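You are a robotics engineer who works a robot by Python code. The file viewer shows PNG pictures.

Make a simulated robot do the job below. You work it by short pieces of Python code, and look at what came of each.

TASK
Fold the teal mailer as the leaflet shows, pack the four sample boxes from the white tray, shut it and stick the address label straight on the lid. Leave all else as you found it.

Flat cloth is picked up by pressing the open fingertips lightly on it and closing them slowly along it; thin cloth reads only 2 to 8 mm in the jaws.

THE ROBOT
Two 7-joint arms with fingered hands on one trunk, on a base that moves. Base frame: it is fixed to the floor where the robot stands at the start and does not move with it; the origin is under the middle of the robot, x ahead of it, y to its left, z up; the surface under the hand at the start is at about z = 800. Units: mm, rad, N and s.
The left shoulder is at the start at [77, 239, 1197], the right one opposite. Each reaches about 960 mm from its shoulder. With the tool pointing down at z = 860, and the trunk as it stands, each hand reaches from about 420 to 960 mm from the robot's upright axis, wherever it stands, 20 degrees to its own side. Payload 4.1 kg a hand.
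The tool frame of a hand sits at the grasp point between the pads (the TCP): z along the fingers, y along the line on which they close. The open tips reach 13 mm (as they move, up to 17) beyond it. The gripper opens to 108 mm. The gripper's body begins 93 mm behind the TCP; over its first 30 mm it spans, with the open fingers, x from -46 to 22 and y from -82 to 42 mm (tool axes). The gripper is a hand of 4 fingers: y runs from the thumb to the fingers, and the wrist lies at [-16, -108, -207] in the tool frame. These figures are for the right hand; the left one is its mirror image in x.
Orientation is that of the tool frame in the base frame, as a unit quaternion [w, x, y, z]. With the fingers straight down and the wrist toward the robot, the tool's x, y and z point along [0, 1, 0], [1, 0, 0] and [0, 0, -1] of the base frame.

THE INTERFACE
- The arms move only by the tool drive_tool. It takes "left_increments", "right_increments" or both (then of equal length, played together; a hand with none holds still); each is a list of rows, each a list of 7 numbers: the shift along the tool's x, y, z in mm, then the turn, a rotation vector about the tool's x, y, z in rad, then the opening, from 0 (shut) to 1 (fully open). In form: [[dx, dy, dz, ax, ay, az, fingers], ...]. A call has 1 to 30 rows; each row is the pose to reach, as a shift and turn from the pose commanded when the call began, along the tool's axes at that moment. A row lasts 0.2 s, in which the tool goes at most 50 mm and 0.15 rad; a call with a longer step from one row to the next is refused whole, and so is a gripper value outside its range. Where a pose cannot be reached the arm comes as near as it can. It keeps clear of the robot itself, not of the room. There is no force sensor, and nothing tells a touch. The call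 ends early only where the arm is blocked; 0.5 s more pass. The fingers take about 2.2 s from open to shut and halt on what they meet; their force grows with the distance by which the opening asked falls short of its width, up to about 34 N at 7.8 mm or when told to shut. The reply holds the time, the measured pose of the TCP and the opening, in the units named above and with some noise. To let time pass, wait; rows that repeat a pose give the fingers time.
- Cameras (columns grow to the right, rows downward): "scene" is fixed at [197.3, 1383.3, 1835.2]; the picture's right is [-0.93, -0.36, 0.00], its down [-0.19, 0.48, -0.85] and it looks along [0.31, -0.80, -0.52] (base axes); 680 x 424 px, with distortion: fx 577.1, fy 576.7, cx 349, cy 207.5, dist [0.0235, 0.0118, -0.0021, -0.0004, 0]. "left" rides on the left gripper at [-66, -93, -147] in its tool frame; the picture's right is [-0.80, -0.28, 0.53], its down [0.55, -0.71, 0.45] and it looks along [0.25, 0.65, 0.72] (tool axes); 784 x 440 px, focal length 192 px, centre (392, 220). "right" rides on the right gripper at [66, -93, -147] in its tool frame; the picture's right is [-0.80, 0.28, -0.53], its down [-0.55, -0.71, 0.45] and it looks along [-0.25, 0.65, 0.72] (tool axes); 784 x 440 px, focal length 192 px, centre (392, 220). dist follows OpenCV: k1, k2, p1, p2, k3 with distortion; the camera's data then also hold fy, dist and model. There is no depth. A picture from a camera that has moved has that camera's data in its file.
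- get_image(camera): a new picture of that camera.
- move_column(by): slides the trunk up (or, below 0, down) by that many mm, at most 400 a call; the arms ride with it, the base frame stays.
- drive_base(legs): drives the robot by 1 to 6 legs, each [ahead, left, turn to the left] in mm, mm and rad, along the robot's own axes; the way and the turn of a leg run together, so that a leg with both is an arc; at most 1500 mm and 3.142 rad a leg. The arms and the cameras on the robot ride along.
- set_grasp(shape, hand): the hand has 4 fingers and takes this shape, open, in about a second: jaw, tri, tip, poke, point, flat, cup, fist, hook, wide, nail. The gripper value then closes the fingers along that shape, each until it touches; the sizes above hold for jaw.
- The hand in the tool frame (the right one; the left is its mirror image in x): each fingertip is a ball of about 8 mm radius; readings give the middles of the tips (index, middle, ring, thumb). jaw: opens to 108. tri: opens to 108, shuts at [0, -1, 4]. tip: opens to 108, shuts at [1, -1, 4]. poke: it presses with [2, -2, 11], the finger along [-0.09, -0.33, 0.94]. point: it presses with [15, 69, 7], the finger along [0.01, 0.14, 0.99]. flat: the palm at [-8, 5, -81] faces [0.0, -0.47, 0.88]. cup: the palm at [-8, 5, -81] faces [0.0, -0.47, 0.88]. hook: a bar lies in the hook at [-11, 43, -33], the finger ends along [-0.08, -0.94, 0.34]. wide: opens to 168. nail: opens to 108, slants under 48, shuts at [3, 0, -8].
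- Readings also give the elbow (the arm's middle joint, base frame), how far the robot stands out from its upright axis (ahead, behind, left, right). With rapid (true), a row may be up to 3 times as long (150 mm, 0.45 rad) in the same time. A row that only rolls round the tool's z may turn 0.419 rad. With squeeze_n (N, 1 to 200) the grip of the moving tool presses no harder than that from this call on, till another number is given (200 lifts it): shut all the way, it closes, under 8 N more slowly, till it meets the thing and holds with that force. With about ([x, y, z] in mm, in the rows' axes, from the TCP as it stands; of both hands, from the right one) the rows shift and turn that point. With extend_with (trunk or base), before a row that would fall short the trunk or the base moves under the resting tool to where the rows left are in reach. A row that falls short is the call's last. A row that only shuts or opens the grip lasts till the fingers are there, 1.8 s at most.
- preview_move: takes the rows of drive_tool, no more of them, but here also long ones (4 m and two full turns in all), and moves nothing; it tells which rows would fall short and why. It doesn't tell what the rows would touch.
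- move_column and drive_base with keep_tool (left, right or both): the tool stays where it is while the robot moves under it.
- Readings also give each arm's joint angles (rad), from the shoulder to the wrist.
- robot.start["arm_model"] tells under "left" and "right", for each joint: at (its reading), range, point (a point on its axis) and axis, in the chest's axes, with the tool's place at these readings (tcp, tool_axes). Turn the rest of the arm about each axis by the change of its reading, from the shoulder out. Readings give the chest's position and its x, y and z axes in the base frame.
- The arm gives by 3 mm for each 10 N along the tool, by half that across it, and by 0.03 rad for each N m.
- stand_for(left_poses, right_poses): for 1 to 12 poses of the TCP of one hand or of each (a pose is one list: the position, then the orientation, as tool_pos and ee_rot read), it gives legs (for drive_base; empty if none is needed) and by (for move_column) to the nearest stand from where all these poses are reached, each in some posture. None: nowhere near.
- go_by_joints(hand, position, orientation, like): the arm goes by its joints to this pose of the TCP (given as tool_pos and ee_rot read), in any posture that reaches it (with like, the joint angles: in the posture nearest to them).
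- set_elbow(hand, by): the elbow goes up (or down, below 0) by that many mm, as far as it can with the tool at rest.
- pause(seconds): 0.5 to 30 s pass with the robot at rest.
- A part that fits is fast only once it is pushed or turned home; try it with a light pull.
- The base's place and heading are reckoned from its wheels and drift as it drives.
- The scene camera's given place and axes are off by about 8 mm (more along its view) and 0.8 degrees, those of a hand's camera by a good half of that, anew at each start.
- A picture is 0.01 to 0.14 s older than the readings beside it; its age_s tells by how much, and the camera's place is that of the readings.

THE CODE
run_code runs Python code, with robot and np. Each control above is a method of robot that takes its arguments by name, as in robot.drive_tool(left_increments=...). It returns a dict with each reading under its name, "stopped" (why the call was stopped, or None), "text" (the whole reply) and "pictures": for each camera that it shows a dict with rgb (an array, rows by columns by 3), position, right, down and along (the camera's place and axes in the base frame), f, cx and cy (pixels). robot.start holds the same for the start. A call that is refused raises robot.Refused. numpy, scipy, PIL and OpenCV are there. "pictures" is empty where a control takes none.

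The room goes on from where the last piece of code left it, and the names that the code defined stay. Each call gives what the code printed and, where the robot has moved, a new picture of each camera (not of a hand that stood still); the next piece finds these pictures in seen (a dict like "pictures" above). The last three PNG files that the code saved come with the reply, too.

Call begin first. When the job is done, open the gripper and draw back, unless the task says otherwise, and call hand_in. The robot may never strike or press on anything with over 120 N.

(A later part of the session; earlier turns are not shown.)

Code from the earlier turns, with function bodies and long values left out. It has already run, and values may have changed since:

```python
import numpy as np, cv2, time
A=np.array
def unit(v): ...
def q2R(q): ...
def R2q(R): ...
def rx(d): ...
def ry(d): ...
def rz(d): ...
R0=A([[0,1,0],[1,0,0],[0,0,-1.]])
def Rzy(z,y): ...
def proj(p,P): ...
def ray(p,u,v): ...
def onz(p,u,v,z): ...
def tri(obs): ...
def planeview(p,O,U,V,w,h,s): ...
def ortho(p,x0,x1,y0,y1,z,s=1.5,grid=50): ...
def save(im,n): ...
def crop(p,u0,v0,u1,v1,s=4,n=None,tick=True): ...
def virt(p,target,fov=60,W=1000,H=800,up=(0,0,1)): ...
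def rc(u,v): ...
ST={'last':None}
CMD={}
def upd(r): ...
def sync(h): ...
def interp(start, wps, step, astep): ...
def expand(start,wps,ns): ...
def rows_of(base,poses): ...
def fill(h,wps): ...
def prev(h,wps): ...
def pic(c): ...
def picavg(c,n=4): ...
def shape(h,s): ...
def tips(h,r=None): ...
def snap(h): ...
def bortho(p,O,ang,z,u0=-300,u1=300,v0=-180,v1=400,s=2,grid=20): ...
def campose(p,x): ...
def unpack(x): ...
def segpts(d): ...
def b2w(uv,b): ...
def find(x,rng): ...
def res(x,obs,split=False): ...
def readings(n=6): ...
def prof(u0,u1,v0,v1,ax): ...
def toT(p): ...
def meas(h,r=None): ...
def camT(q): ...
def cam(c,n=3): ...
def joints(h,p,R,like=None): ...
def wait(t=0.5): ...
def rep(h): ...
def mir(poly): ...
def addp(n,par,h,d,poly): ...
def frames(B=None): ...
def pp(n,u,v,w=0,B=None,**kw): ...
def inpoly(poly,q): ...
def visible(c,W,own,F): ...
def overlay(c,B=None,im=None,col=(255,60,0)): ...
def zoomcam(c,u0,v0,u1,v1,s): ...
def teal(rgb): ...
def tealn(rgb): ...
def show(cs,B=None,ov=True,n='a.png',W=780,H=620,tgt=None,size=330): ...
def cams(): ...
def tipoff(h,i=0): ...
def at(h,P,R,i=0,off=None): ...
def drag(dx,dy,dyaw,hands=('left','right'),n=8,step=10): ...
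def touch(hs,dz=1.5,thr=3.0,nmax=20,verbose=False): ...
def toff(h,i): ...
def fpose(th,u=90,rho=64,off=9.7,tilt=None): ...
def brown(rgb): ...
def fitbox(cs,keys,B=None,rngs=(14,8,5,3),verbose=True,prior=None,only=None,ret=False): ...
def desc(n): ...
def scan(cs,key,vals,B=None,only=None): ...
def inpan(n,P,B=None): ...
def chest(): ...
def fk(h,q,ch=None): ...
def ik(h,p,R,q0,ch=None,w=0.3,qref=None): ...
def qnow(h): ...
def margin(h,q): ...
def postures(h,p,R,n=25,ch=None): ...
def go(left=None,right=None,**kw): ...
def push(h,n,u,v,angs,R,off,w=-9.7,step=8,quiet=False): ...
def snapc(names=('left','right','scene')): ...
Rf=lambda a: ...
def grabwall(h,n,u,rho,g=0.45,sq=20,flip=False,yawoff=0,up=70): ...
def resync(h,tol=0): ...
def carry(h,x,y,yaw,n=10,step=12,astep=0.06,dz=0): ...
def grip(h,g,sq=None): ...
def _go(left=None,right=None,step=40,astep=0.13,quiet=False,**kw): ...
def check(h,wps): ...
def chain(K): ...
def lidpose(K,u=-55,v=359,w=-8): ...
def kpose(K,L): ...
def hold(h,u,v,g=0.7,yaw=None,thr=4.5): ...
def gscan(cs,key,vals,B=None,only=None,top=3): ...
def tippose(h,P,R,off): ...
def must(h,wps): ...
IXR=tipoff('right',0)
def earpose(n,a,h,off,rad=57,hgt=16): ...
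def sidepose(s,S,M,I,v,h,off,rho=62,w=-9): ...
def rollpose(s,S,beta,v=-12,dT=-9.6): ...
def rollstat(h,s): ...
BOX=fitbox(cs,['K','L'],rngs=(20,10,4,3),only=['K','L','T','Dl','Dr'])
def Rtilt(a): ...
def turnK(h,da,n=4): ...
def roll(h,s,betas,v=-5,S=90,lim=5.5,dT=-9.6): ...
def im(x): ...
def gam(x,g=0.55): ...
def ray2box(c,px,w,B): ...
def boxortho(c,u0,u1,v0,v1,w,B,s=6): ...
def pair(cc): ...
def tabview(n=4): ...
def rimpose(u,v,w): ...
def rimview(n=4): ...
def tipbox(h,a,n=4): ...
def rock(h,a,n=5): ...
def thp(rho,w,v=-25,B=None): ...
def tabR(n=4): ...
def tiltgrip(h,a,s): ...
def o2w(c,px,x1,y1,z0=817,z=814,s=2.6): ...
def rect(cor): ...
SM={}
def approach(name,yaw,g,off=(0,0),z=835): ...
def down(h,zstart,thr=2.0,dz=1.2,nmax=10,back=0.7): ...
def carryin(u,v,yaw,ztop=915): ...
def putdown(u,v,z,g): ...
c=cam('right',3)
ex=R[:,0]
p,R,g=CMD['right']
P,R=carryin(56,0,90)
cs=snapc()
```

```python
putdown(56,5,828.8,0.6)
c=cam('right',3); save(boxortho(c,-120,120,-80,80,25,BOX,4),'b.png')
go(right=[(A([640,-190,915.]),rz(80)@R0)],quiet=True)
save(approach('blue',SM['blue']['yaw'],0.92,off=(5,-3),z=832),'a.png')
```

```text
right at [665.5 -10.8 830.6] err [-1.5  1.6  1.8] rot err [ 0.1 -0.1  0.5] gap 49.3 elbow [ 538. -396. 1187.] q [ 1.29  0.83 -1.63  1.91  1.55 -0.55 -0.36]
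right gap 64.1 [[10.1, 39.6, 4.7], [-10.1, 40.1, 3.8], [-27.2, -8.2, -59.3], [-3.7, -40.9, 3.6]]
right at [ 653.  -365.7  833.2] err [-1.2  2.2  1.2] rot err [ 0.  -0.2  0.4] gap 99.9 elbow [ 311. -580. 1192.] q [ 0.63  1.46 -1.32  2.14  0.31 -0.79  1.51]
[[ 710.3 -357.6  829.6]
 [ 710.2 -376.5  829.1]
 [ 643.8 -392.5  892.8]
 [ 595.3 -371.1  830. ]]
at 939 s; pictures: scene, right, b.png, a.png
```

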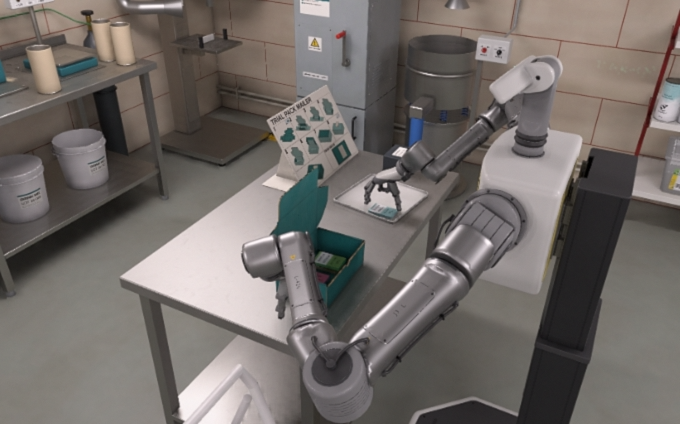

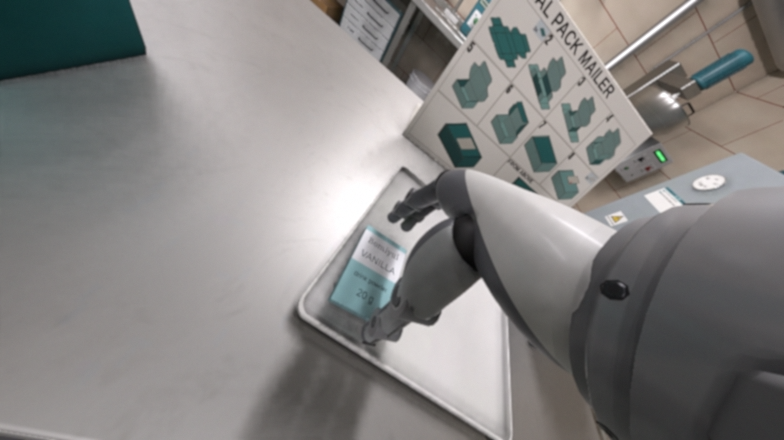

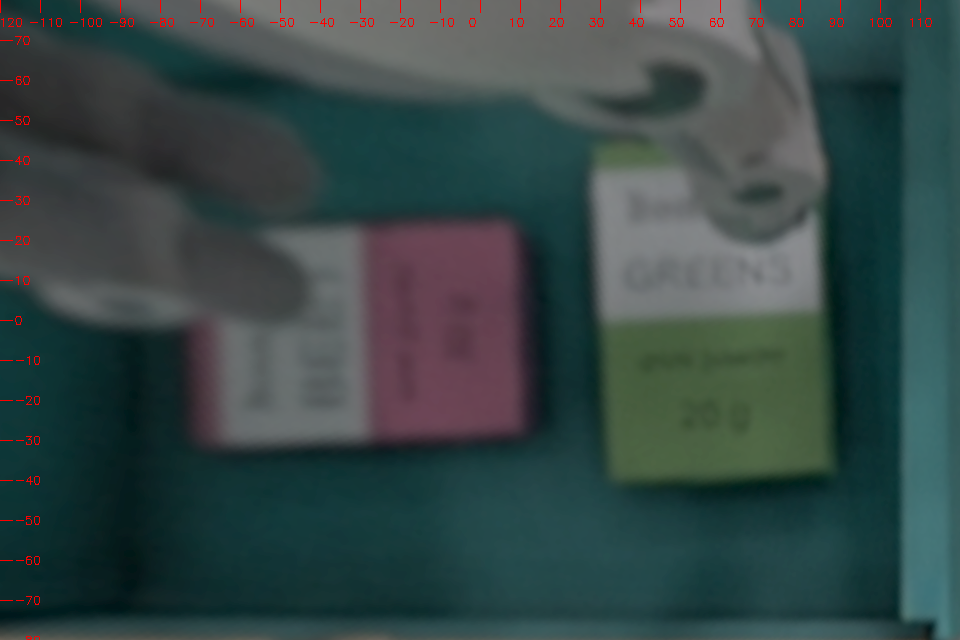

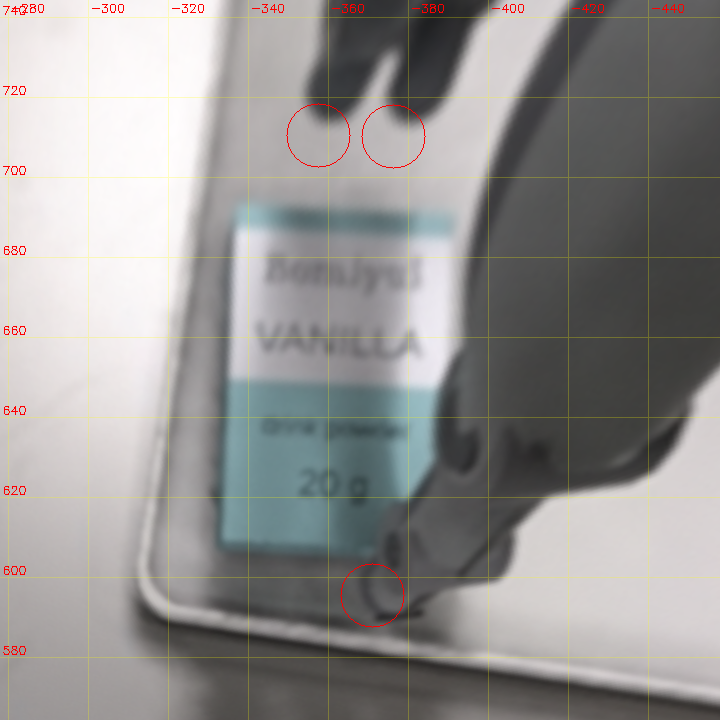

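```python
p,R,g=CMD['right']; go(right=[(p+[2,0,0],R)],quiet=True)
down('right',819)
assert meas('right')[0][2]<820
grip('right',0.0,10)
p,R,g=CMD['right']; go(right=[(p+[0,0,8],R),(p+[0,0,16],R),(p+[0,0,60],R)],step=10); wait(0.5)
print('gap',ST['last']['right_finger_gap'])
assert 75<ST['last']['right_finger_gap']<92
P,R=carryin(-37,4,90)
cs=snapc(); show(cs,n='b.png',ov=False)
```

```text
817.8 818.0 [814.1 813.6 814.5]
816.6 817.4 [813.5 813.4 813.9]
815.4 817.0 [813.3 813.1 813.3]
814.2 816.6 [813.  813.6 812.8]
base 0.4 at [ 657.1 -365.1  816. ]
right gap 81.7 [[11.0, 49.2, 3.9], [-8.8, 49.0, 4.2], [-26.9, -6.5, -65.4], [-5.7, -47.1, 3.2]]
right at [ 656.2 -366.1  873.3] err [-0.1  1.8 -2.6] rot err [ 0.1 -0.2  0.4] gap 82.5 elbow [ 310. -581. 1222.] q [ 0.71  1.53 -1.32  2.21  0.41 -0.81  1.47]
gap 82.5
right at [650.5  83.8 914.4] err [-0.9  3.5 -0.6] rot err [-0.   0.3  0.1] gap 82.3 elbow [ 568. -338. 1225.] q [ 1.43  0.7  -1.56  1.96  1.47 -0.63 -0.06]
at 956 s; pictures: scene, right, b.png
```

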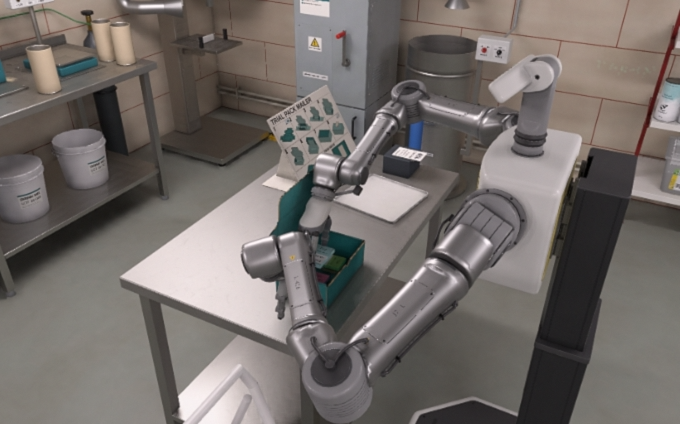

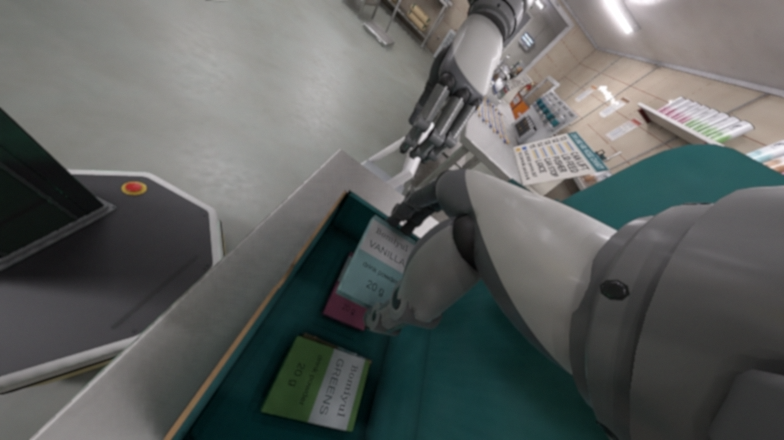

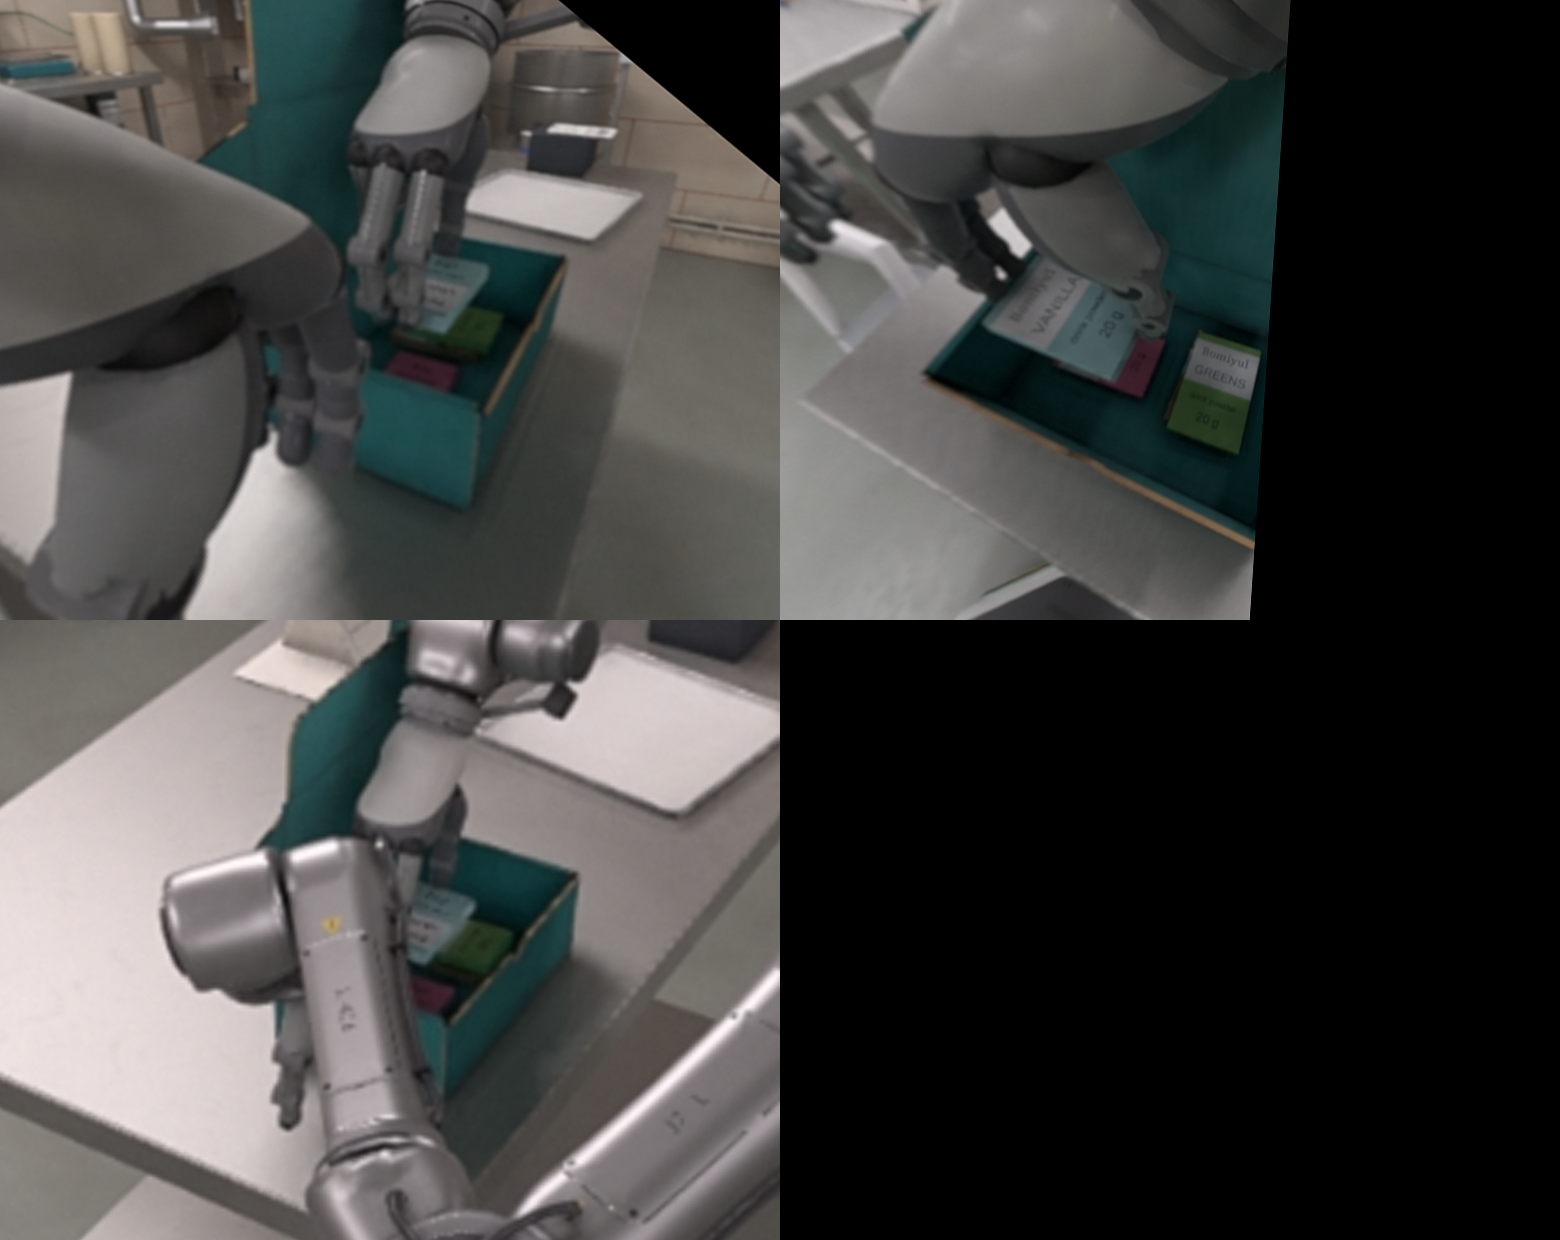

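```python
putdown(-34.5,5,828,0.87)
c=cam('right',3); save(boxortho(c,-120,120,-80,80,25,BOX,4),'b.png')
wps=[(A([640,-190,930.]),rz(60)@R0),(A([720,-480,900.]),rz(0)@ry(-20)@R0),(A([880,-600,880.]),rz(0)@ry(-25)@R0)]
print(check('right',wps))
go(right=wps[:2],quiet=True); wait(0.5)
c=cam('right',4); save(c['rgb'],'a.png'); print(c['position'])
```

```text
right at [663.3  80.2 828.9] err [-1.2  2.1  0.9] rot err [ 0.1 -0.1  0.1] gap 83.6 elbow [ 564. -327. 1170.] q [ 1.32  0.63 -1.63  1.83  1.41 -0.55 -0.15]
right gap 95.8 [[8.0, 55.4, 4.7], [-9.6, 54.3, 3.9], [-26.1, -7.0, -62.4], [-6.5, -53.9, 3.2]]
every row is in reach
[ 587.12 -415.72 1012.42]
at 968 s; pictures: scene, right, b.png, a.png
```

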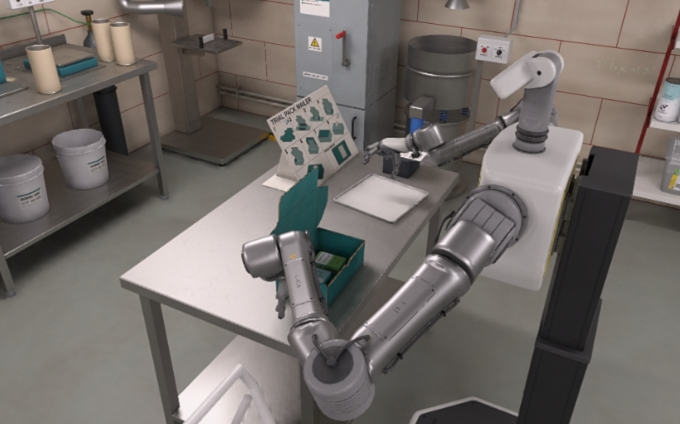

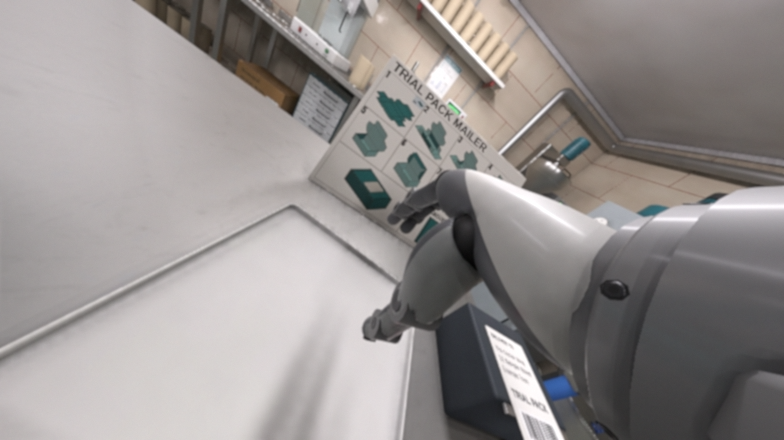

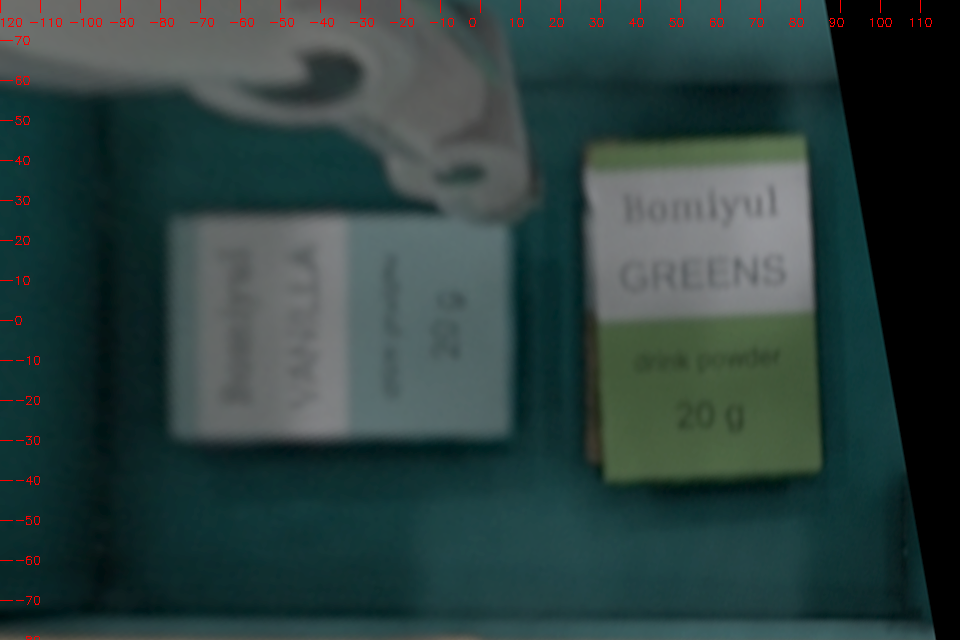

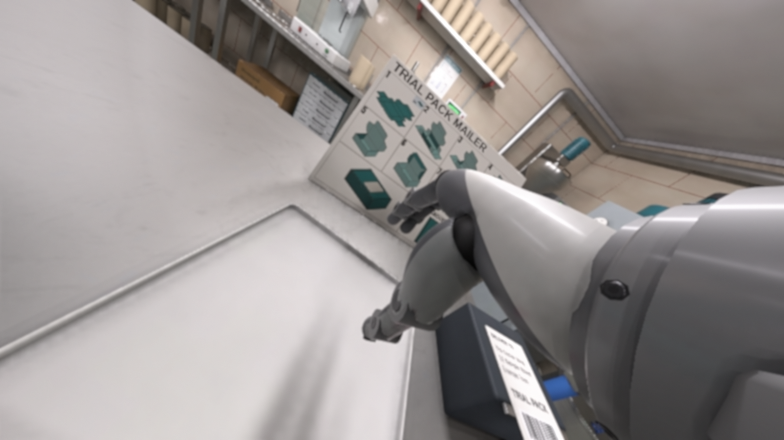

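```python
L0=c
wps=[(A([720,-520,1000.]),rz(0)@R0),(A([740,-740,975.]),rz(0)@R0)]
must('right',wps); go(right=wps); wait(0.6)
L1=cam('right',5); print(L1['position'])
wps=[(A([620,-730,975.]),rz(0)@ry(-10)@R0)]
must('right',wps); go(right=wps); wait(0.6)
L2=cam('right',5); print(L2['position'])
save(np.hstack([A(ortho(t,520,800,-790,-570,885,3.4,20)) for t in (L1,L2)]),'a.png')
```

```text
right at [ 741.1 -739.6  972.9] err [ 1.1  0.4 -2.1] rot err [ 0.3  0.  -0. ] gap 92.4 elbow [ 348. -569. 1238.] q [ 0.86  1.46 -0.98  0.97  1.94 -0.83 -0.42]
[ 653.72 -676.47 1120.4 ]
right at [ 623.5 -728.9  975.2] err [3.5 1.1 0.2] rot err [0.1 0.  0.2] gap 92.4 elbow [ 225. -589. 1322.] q [ 0.42  1.86 -0.92  1.45  2.52 -0.38 -0.73]
[ 511.86 -666.73 1105.31]
at 973 s; pictures: scene, right, a.png
```

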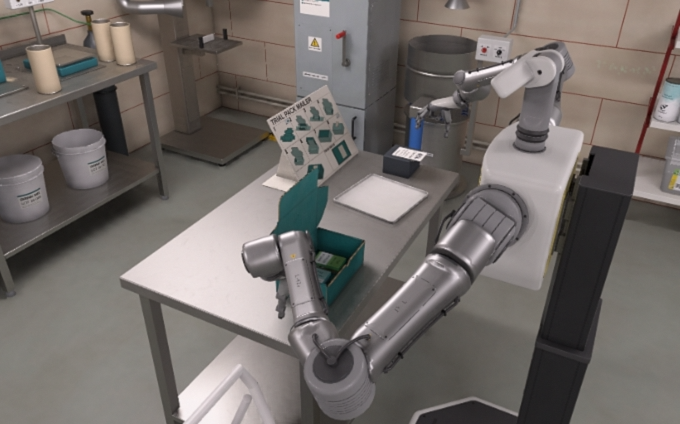

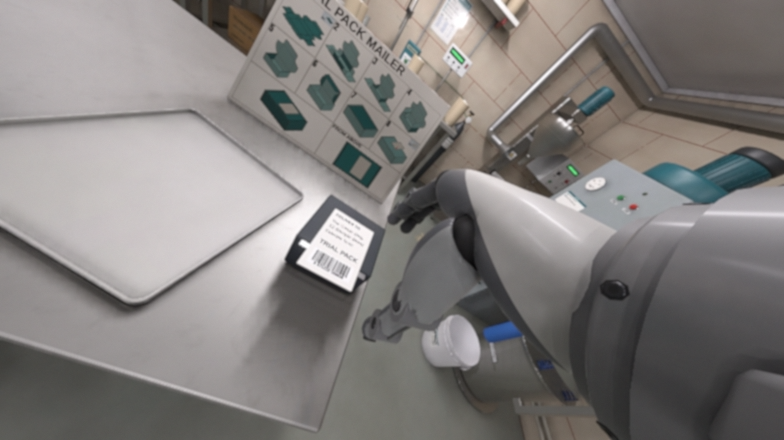

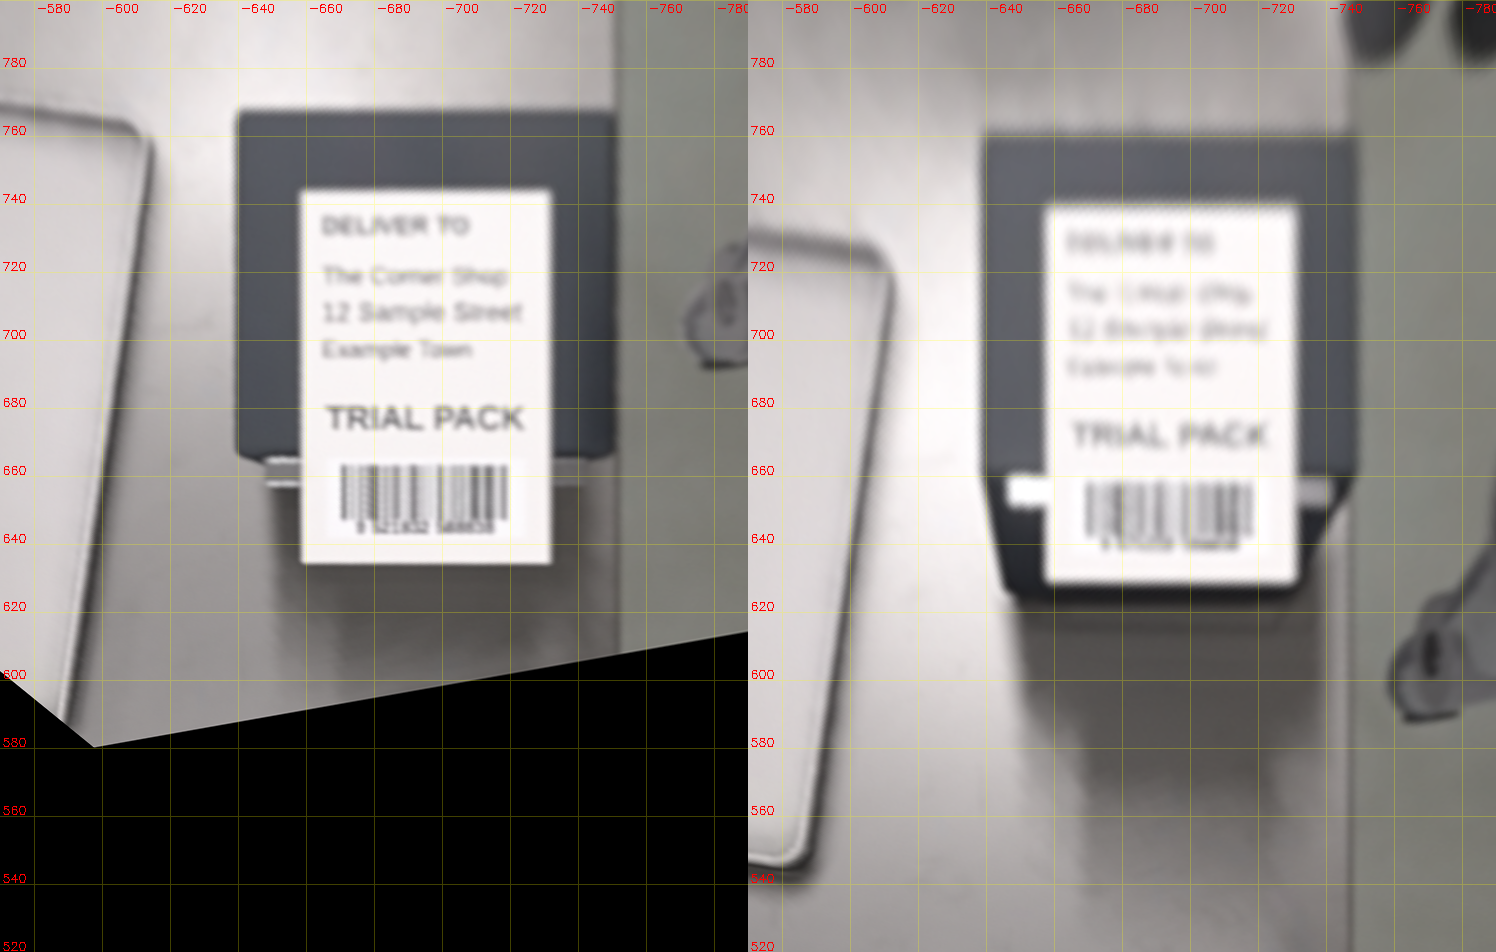

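```python
go(right=[(A([640,-560,1010.]),rz(30)@R0),(A([740,-300,1000.]),rz(100)@ry(-14)@R0)],quiet=True)
shape('right','point')
def holdstack(h,u=0,v=-14,yaw=80,g=0.7,thr=4.5):
    s=1 if h=='right' else -1
    R=rz(BOX['yaw']+s*yaw)@R0; P=pp('B',u,v,0)
    if ST['last'][h+'_shape']!='jaw': shape(h,'jaw')
    wps=[(pp('B',s*170,v-15,135),R,g),(P+[0,0,130],R)]
    must(h,wps+[(P+[0,0,35],R)])
    go(**{h:wps},quiet=True); wait(0.7); resync(h)
    go(**{h:[(P+[0,0,44],R)]},step=20,quiet=True); touch([h],thr=thr)
holdstack('left')
cs=cams(); B=fitbox(cs,['x','y','yaw','F','K','L','T'],B=BOX); BOX.update(B)
def dustpose(s,a,h,off,r=51,sv=72,dL=12,w=-9.3):
    sg=1 if s=='r' else -1
    Lx=BOX['L']+dL*np.cos(np.radians(a))*np.clip(a/20,0,1)
    P=pp('D'+s,sg*(109.2+r),154.2+sv,w,**{'D'+s:a,'L':Lx})
    R=rz(BOX['yaw']+sg*(100-45*np.clip((a-40)/90,0,1)))@ry(-14)@R0
    return at(h,P,R,off=off),R
p0=dustpose('r',0,'right',IXR,w=-24)
path=[dustpose('r',a,'right',IXR) for a in range(0,136,9)]
must('right',[(p0[0]+[0,-60,0],p0[1]),p0]+path)
go(right=[(p0[0]+[10,-60,0],p0[1]),p0],step=20); wait(0.5)
cs=snapc(); show(cs,n='b.png',tgt=pp('B',60,40,110),size=380)
```

```text
right point [[14.1, 72.3, -2.3], [-10.6, -9.1, -54.3], [-27.2, -12.6, -61.8], [10.6, 35.8, -27.8]] None
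left touch: cmd [646.4  43.1 832.3] meas [640.3  44.1 837.6] tips z [833.2 834.6 837.  834.3]
fit n 996 good 808 med 0.65 x=659.3(0.1) y=43.9(0.3) yaw=1.6(0.1) F=87.2(0.1) K=88.4(0.4) L=4.4(0.7) T=2.4(0.7)
right at [ 788.8 -174.6  936.4] err [-1.2  0.7  0. ] rot err [ 0.2 -0.1  0.2] gap 0.1 elbow [ 508. -425. 1144.] q [ 1.02  0.83 -0.82  1.25  2.09 -1.39 -1.31]
at 992 s; pictures: scene, right, left, b.png
```

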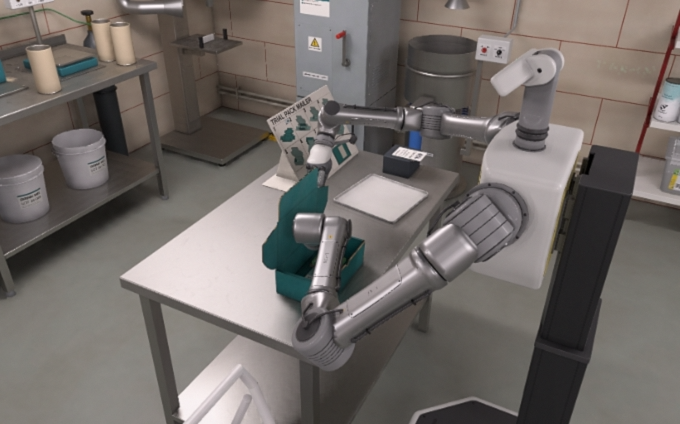

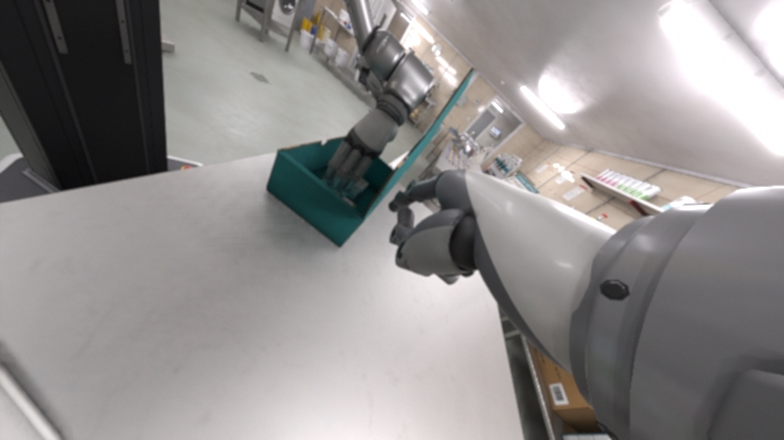

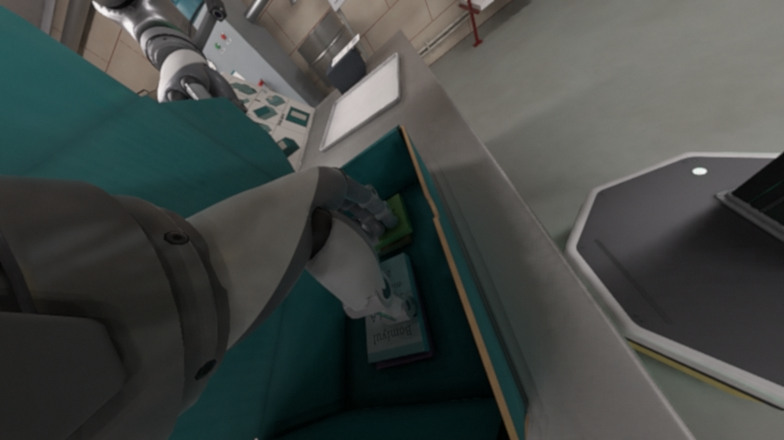

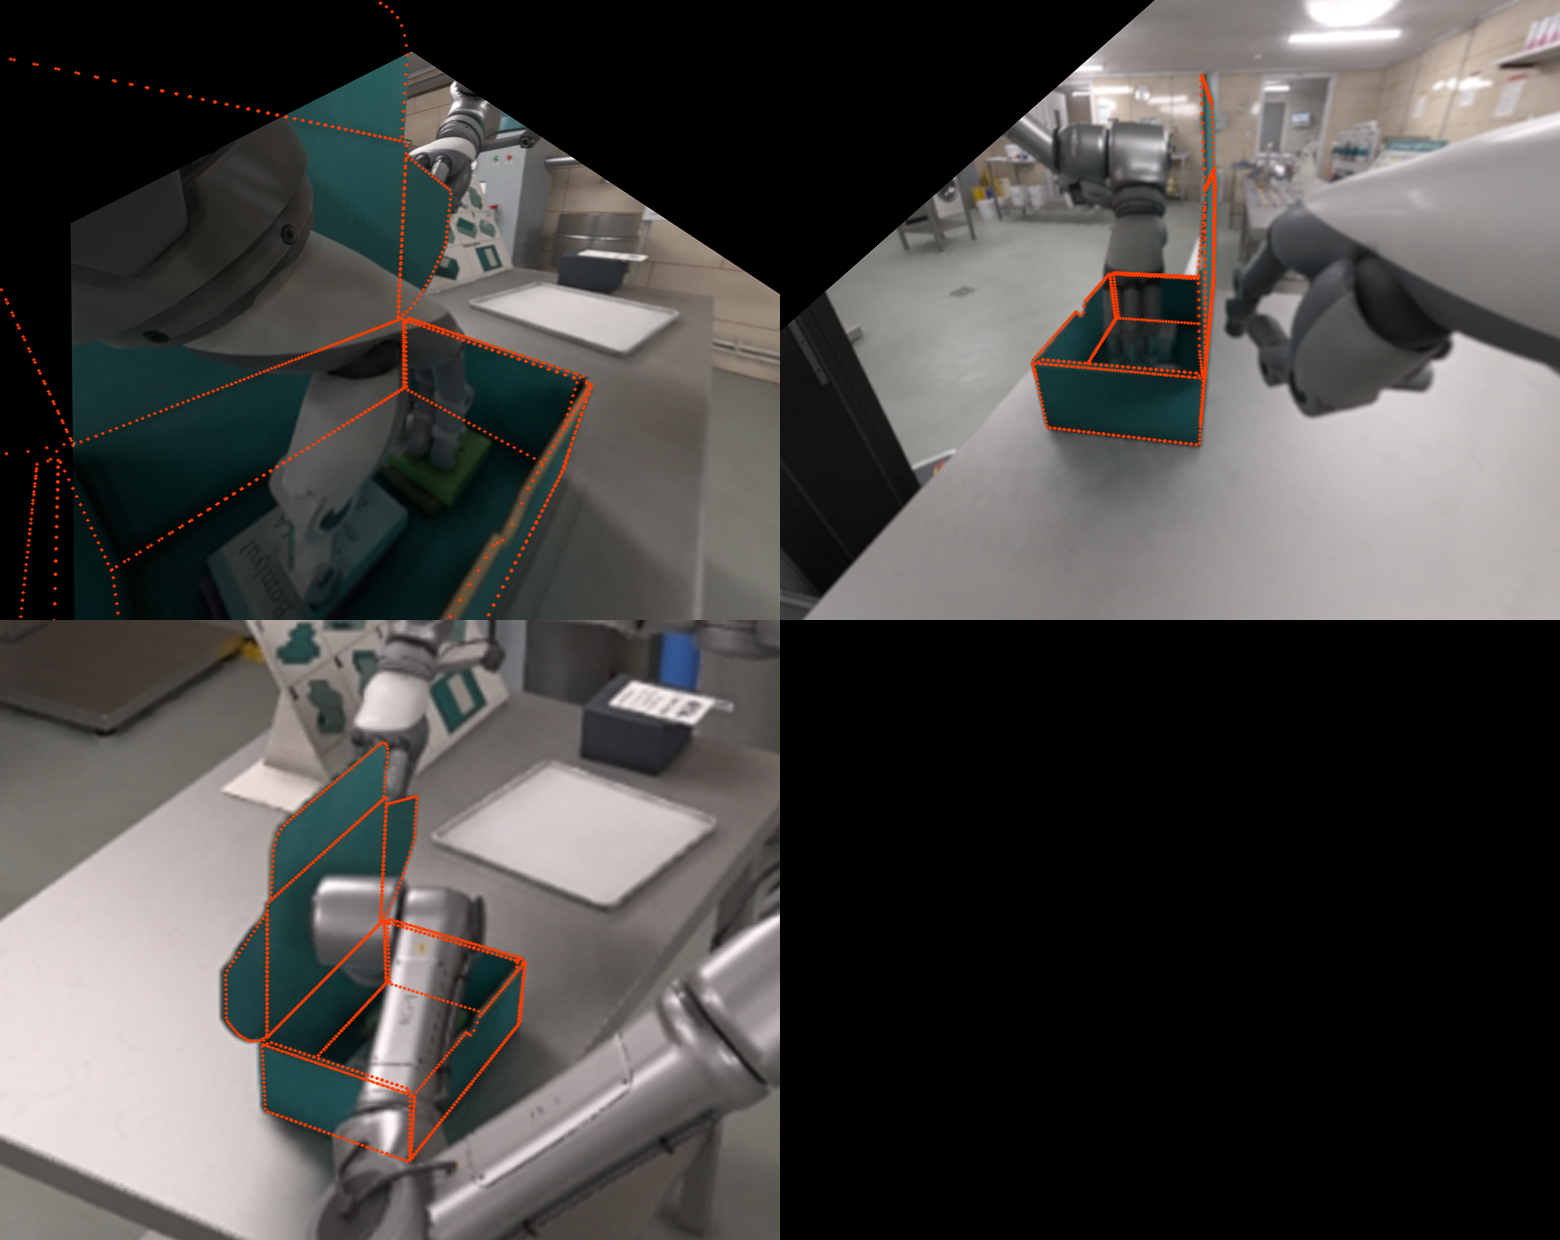

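```python
print(ST['last']['right_fingertips'],CMD['right'][2],inpan('Dr',tips('right')).round(1))
assert abs(tipoff('right',0)[1]-69)<5
go(right=path[:8],step=8,astep=0.06); wait(0.5)
cs=cams(); B=gscan(cs,'L',range(-5,25),B=dict(BOX,Dr=60),only=['L','T','Dl']); B=gscan(cs,'Dr',range(30,90,2),B=B)
B=fitbox(cs,['x','y','yaw','L','T','Dr'],B=B)
show(cs,B=B,n='b.png',tgt=pp('B',60,40,110),size=380); print(inpan('Dr',tips('right'),B).round(1)[0])
```

```text
[[15.0, 67.6, 0.1], [-11.2, -8.5, -61.8], [-26.7, -9.5, -68.1], [10.5, 35.0, -29.5]] 1.0 [[160.  224.8 -23. ]
 [243.  263.9 -66.6]
 [242.7 269.  -82.5]
 [197.5 244.8 -35.3]]
right at [ 703.3 -162.3  929. ] err [-1.7 -0.3  0.4] rot err [ 0.2 -0.1  0. ] gap 103.8 elbow [ 431. -503. 1141.] q [ 0.84  1.07 -0.84  1.8   2.   -1.   -0.95]
L gscan [(15.0, 11.99), (23.0, 3.61), (-3.0, 2.24)]
Dr gscan [(74.0, 7.05), (32.0, 2.6)]
fit n 886 good 701 med 0.62 x=659.2(0.1) y=43.4(0.2) yaw=1.3(0.1) L=15.4(0.1) T=0.2(0.5) Dr=69.8(1.4)
[152.7 232.4 -14.6]
at 996 s; pictures: scene, right, b.png
```

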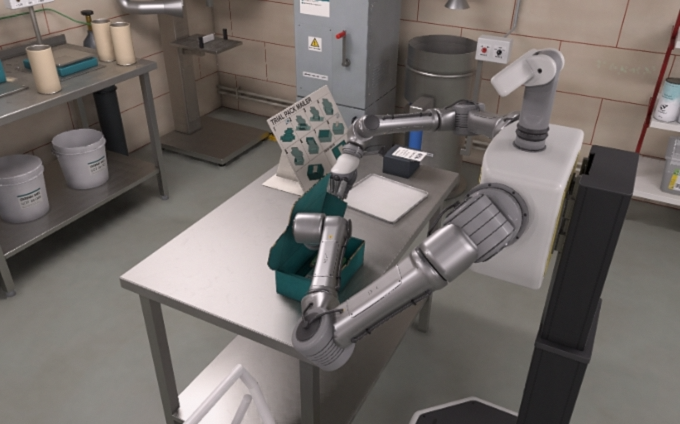

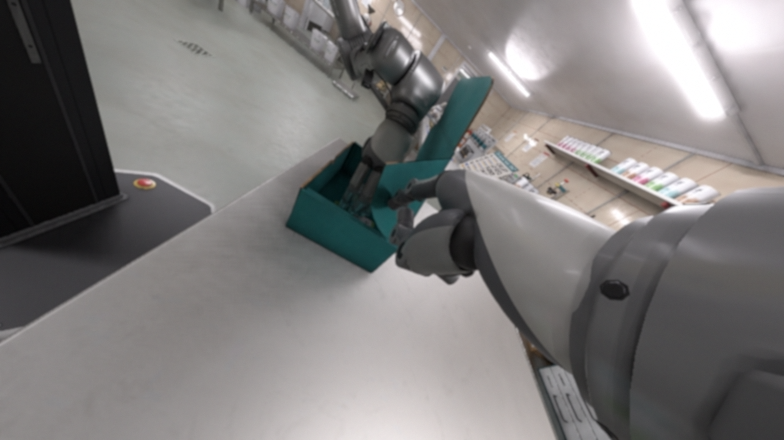

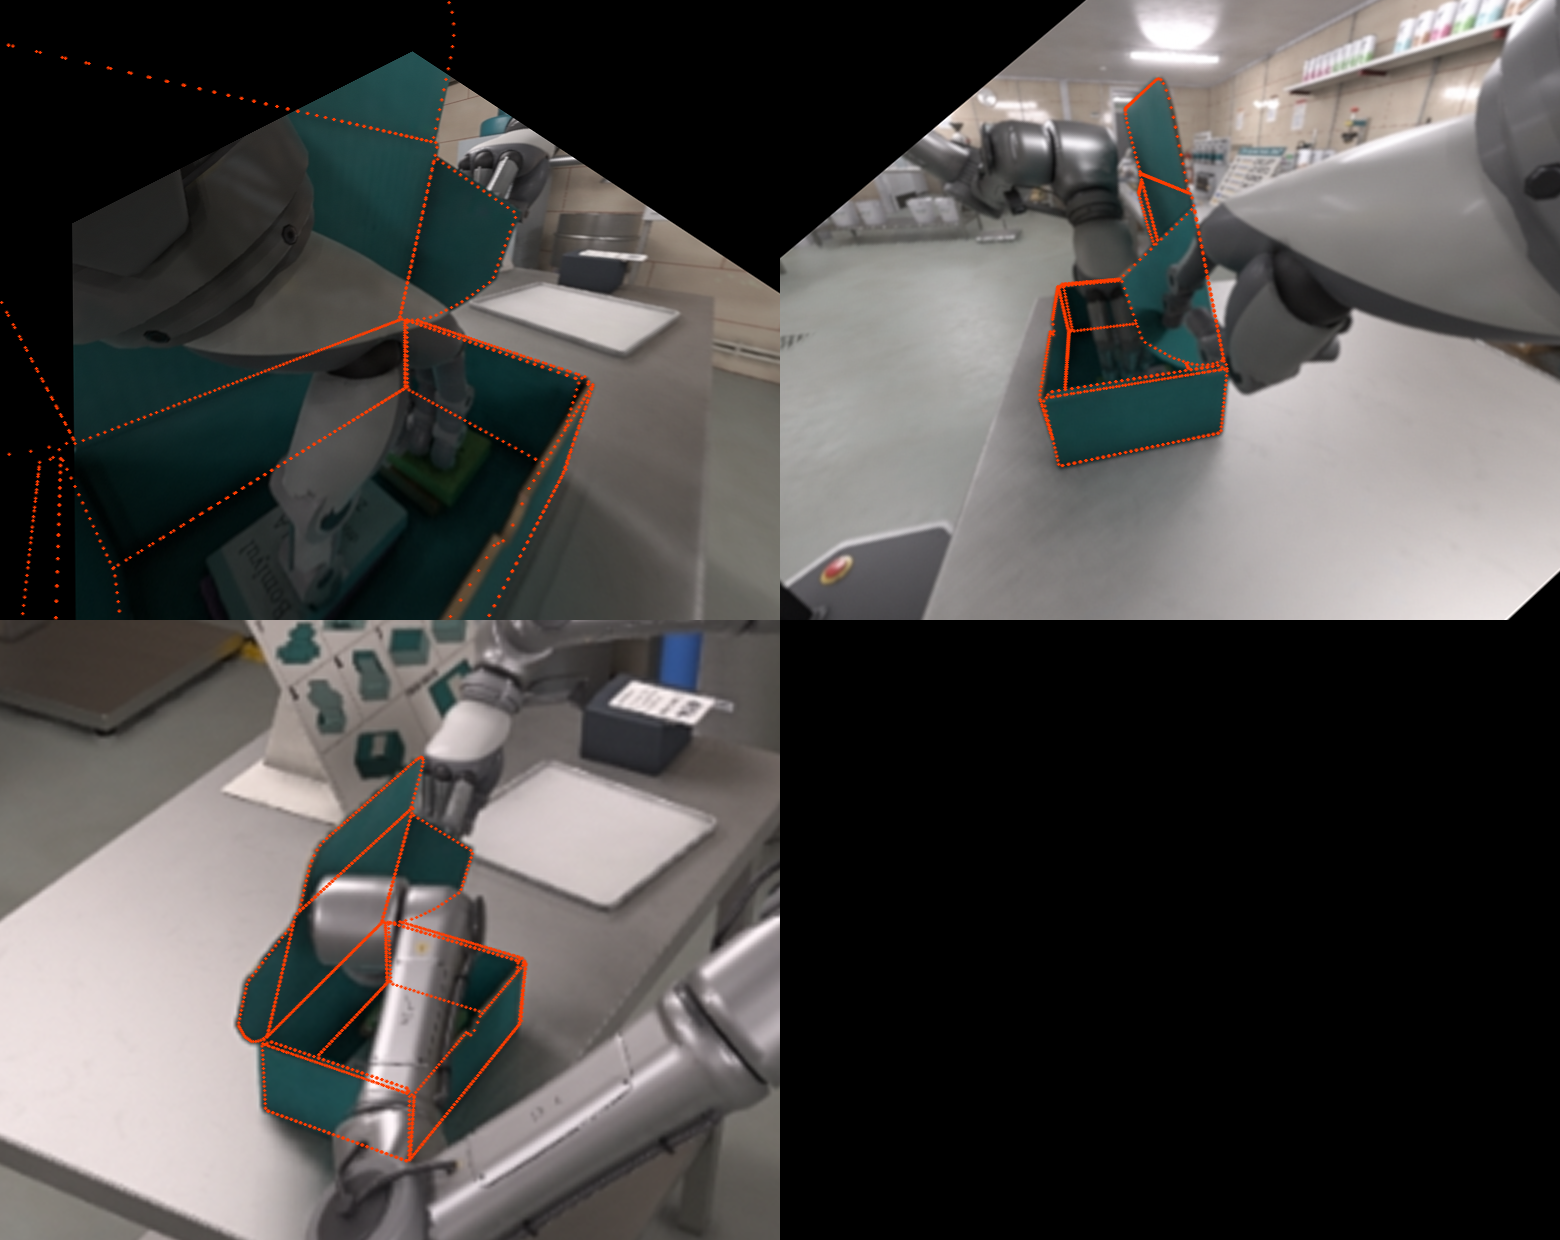

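```python
go(right=path[8:14],step=8,astep=0.06); wait(0.5)
cs=cams(); B=gscan(cs,'L',range(-8,25),B=dict(BOX,Dr=120),only=['L','T','Dl']); B=gscan(cs,'Dr',range(90,150,2),B=B)
B=fitbox(cs,['x','y','yaw','L','T','Dr'],B=B)
show(cs,B=B,n='b.png',tgt=pp('B',60,40,110),size=380); print(inpan('Dr',tips('right'),B).round(1)[0])
```

```text
right at [ 677.3 -114.4  937.7] err [0.3 0.8 0.2] rot err [0.  0.2 0.2] gap 103.7 elbow [ 398. -524. 1135.] q [ 0.74  1.13 -0.98  2.19  1.15 -0.64  0.09]
L gscan [(5.0, 17.68), (17.0, 4.69), (-7.0, 2.35)]
Dr gscan [(122.0, 6.61), (132.0, 5.7), (94.0, 3.65)]
fit n 886 good 664 med 0.61 x=659.4(0.1) y=43.9(0.2) yaw=1.6(0.1) L=5.6(0.2) T=0.5(0.8) Dr=122.4(0.3)
[152.1 231.4  -8.9]
at 999 s; pictures: scene, right, b.png
```

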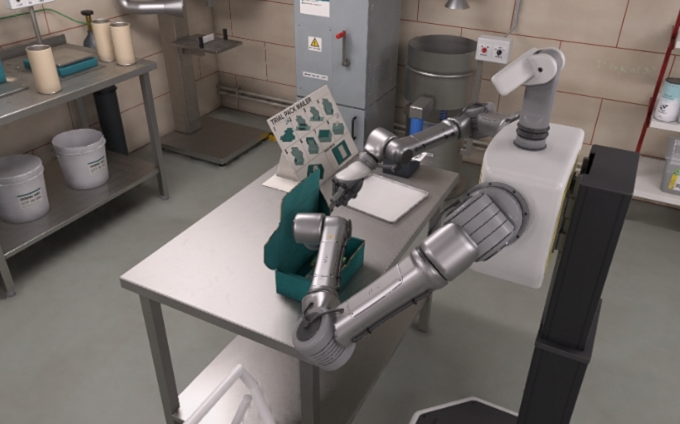

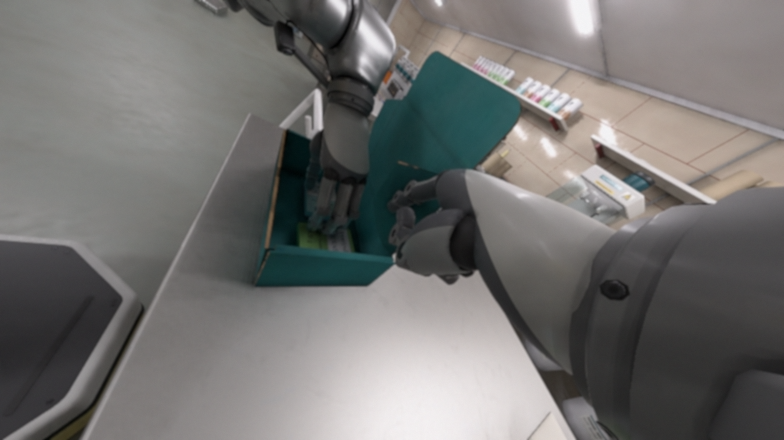

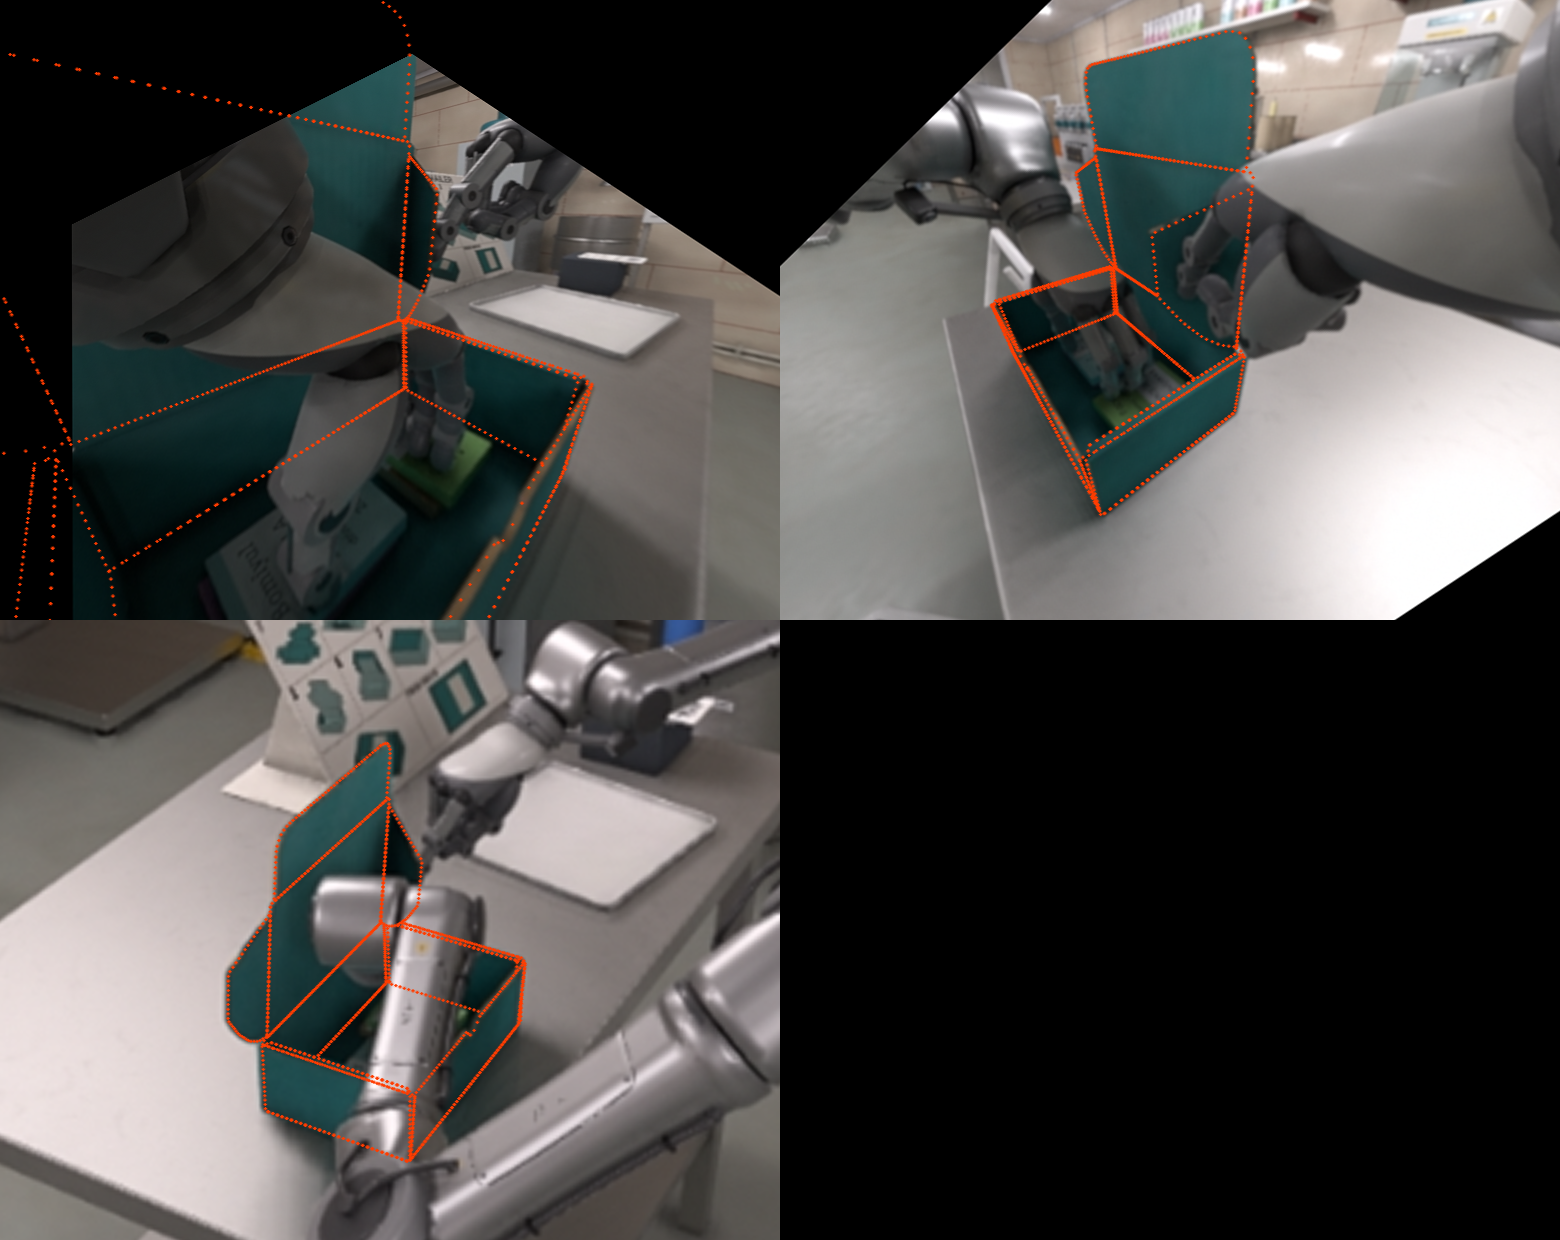

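```python
BOX['L']=5.6
go(right=[dustpose('r',a,'right',IXR,dL=0,r=47) for a in (126,132)],step=6,astep=0.06,quiet=True); wait(1.0)
cs=snapc(); B=fitbox(cs,['L','Dr'],B=dict(BOX,Dr=132))
go(right=[dustpose('r',a,'right',IXR,dL=0,r=47) for a in (120,108,96,84,72)],step=10,astep=0.08,quiet=True); 
p,R,g=CMD['right']; go(right=[(p+[-20,-30,0],R)],quiet=True); wait(2)
cs=cams(); B=gscan(cs,'L',range(-8,25),B=dict(BOX,Dr=88),only=['L','T','Dl']); B=gscan(cs,'Dr',range(60,110,2),B=B)
B=fitbox(cs,['x','y','yaw','L','T','Dr'],B=B)
show(cs,B=B,n='b.png',tgt=pp('B',60,40,110),size=380)
```

```text
fit n 937 good 655 med 0.69 L=2.5(0.1) Dr=127.5(0.2)
L gscan [(3.0, 14.32), (21.0, 2.7)]
Dr gscan [(88.0, 10.42), (68.0, 7.42)]
fit n 886 good 603 med 0.82 x=658.6(0.1) y=43.2(0.2) yaw=1.7(0.1) L=2.7(0.2) T=2.1(0.8) Dr=88.8(0.8)
at 1007 s; pictures: scene, right, b.png
```

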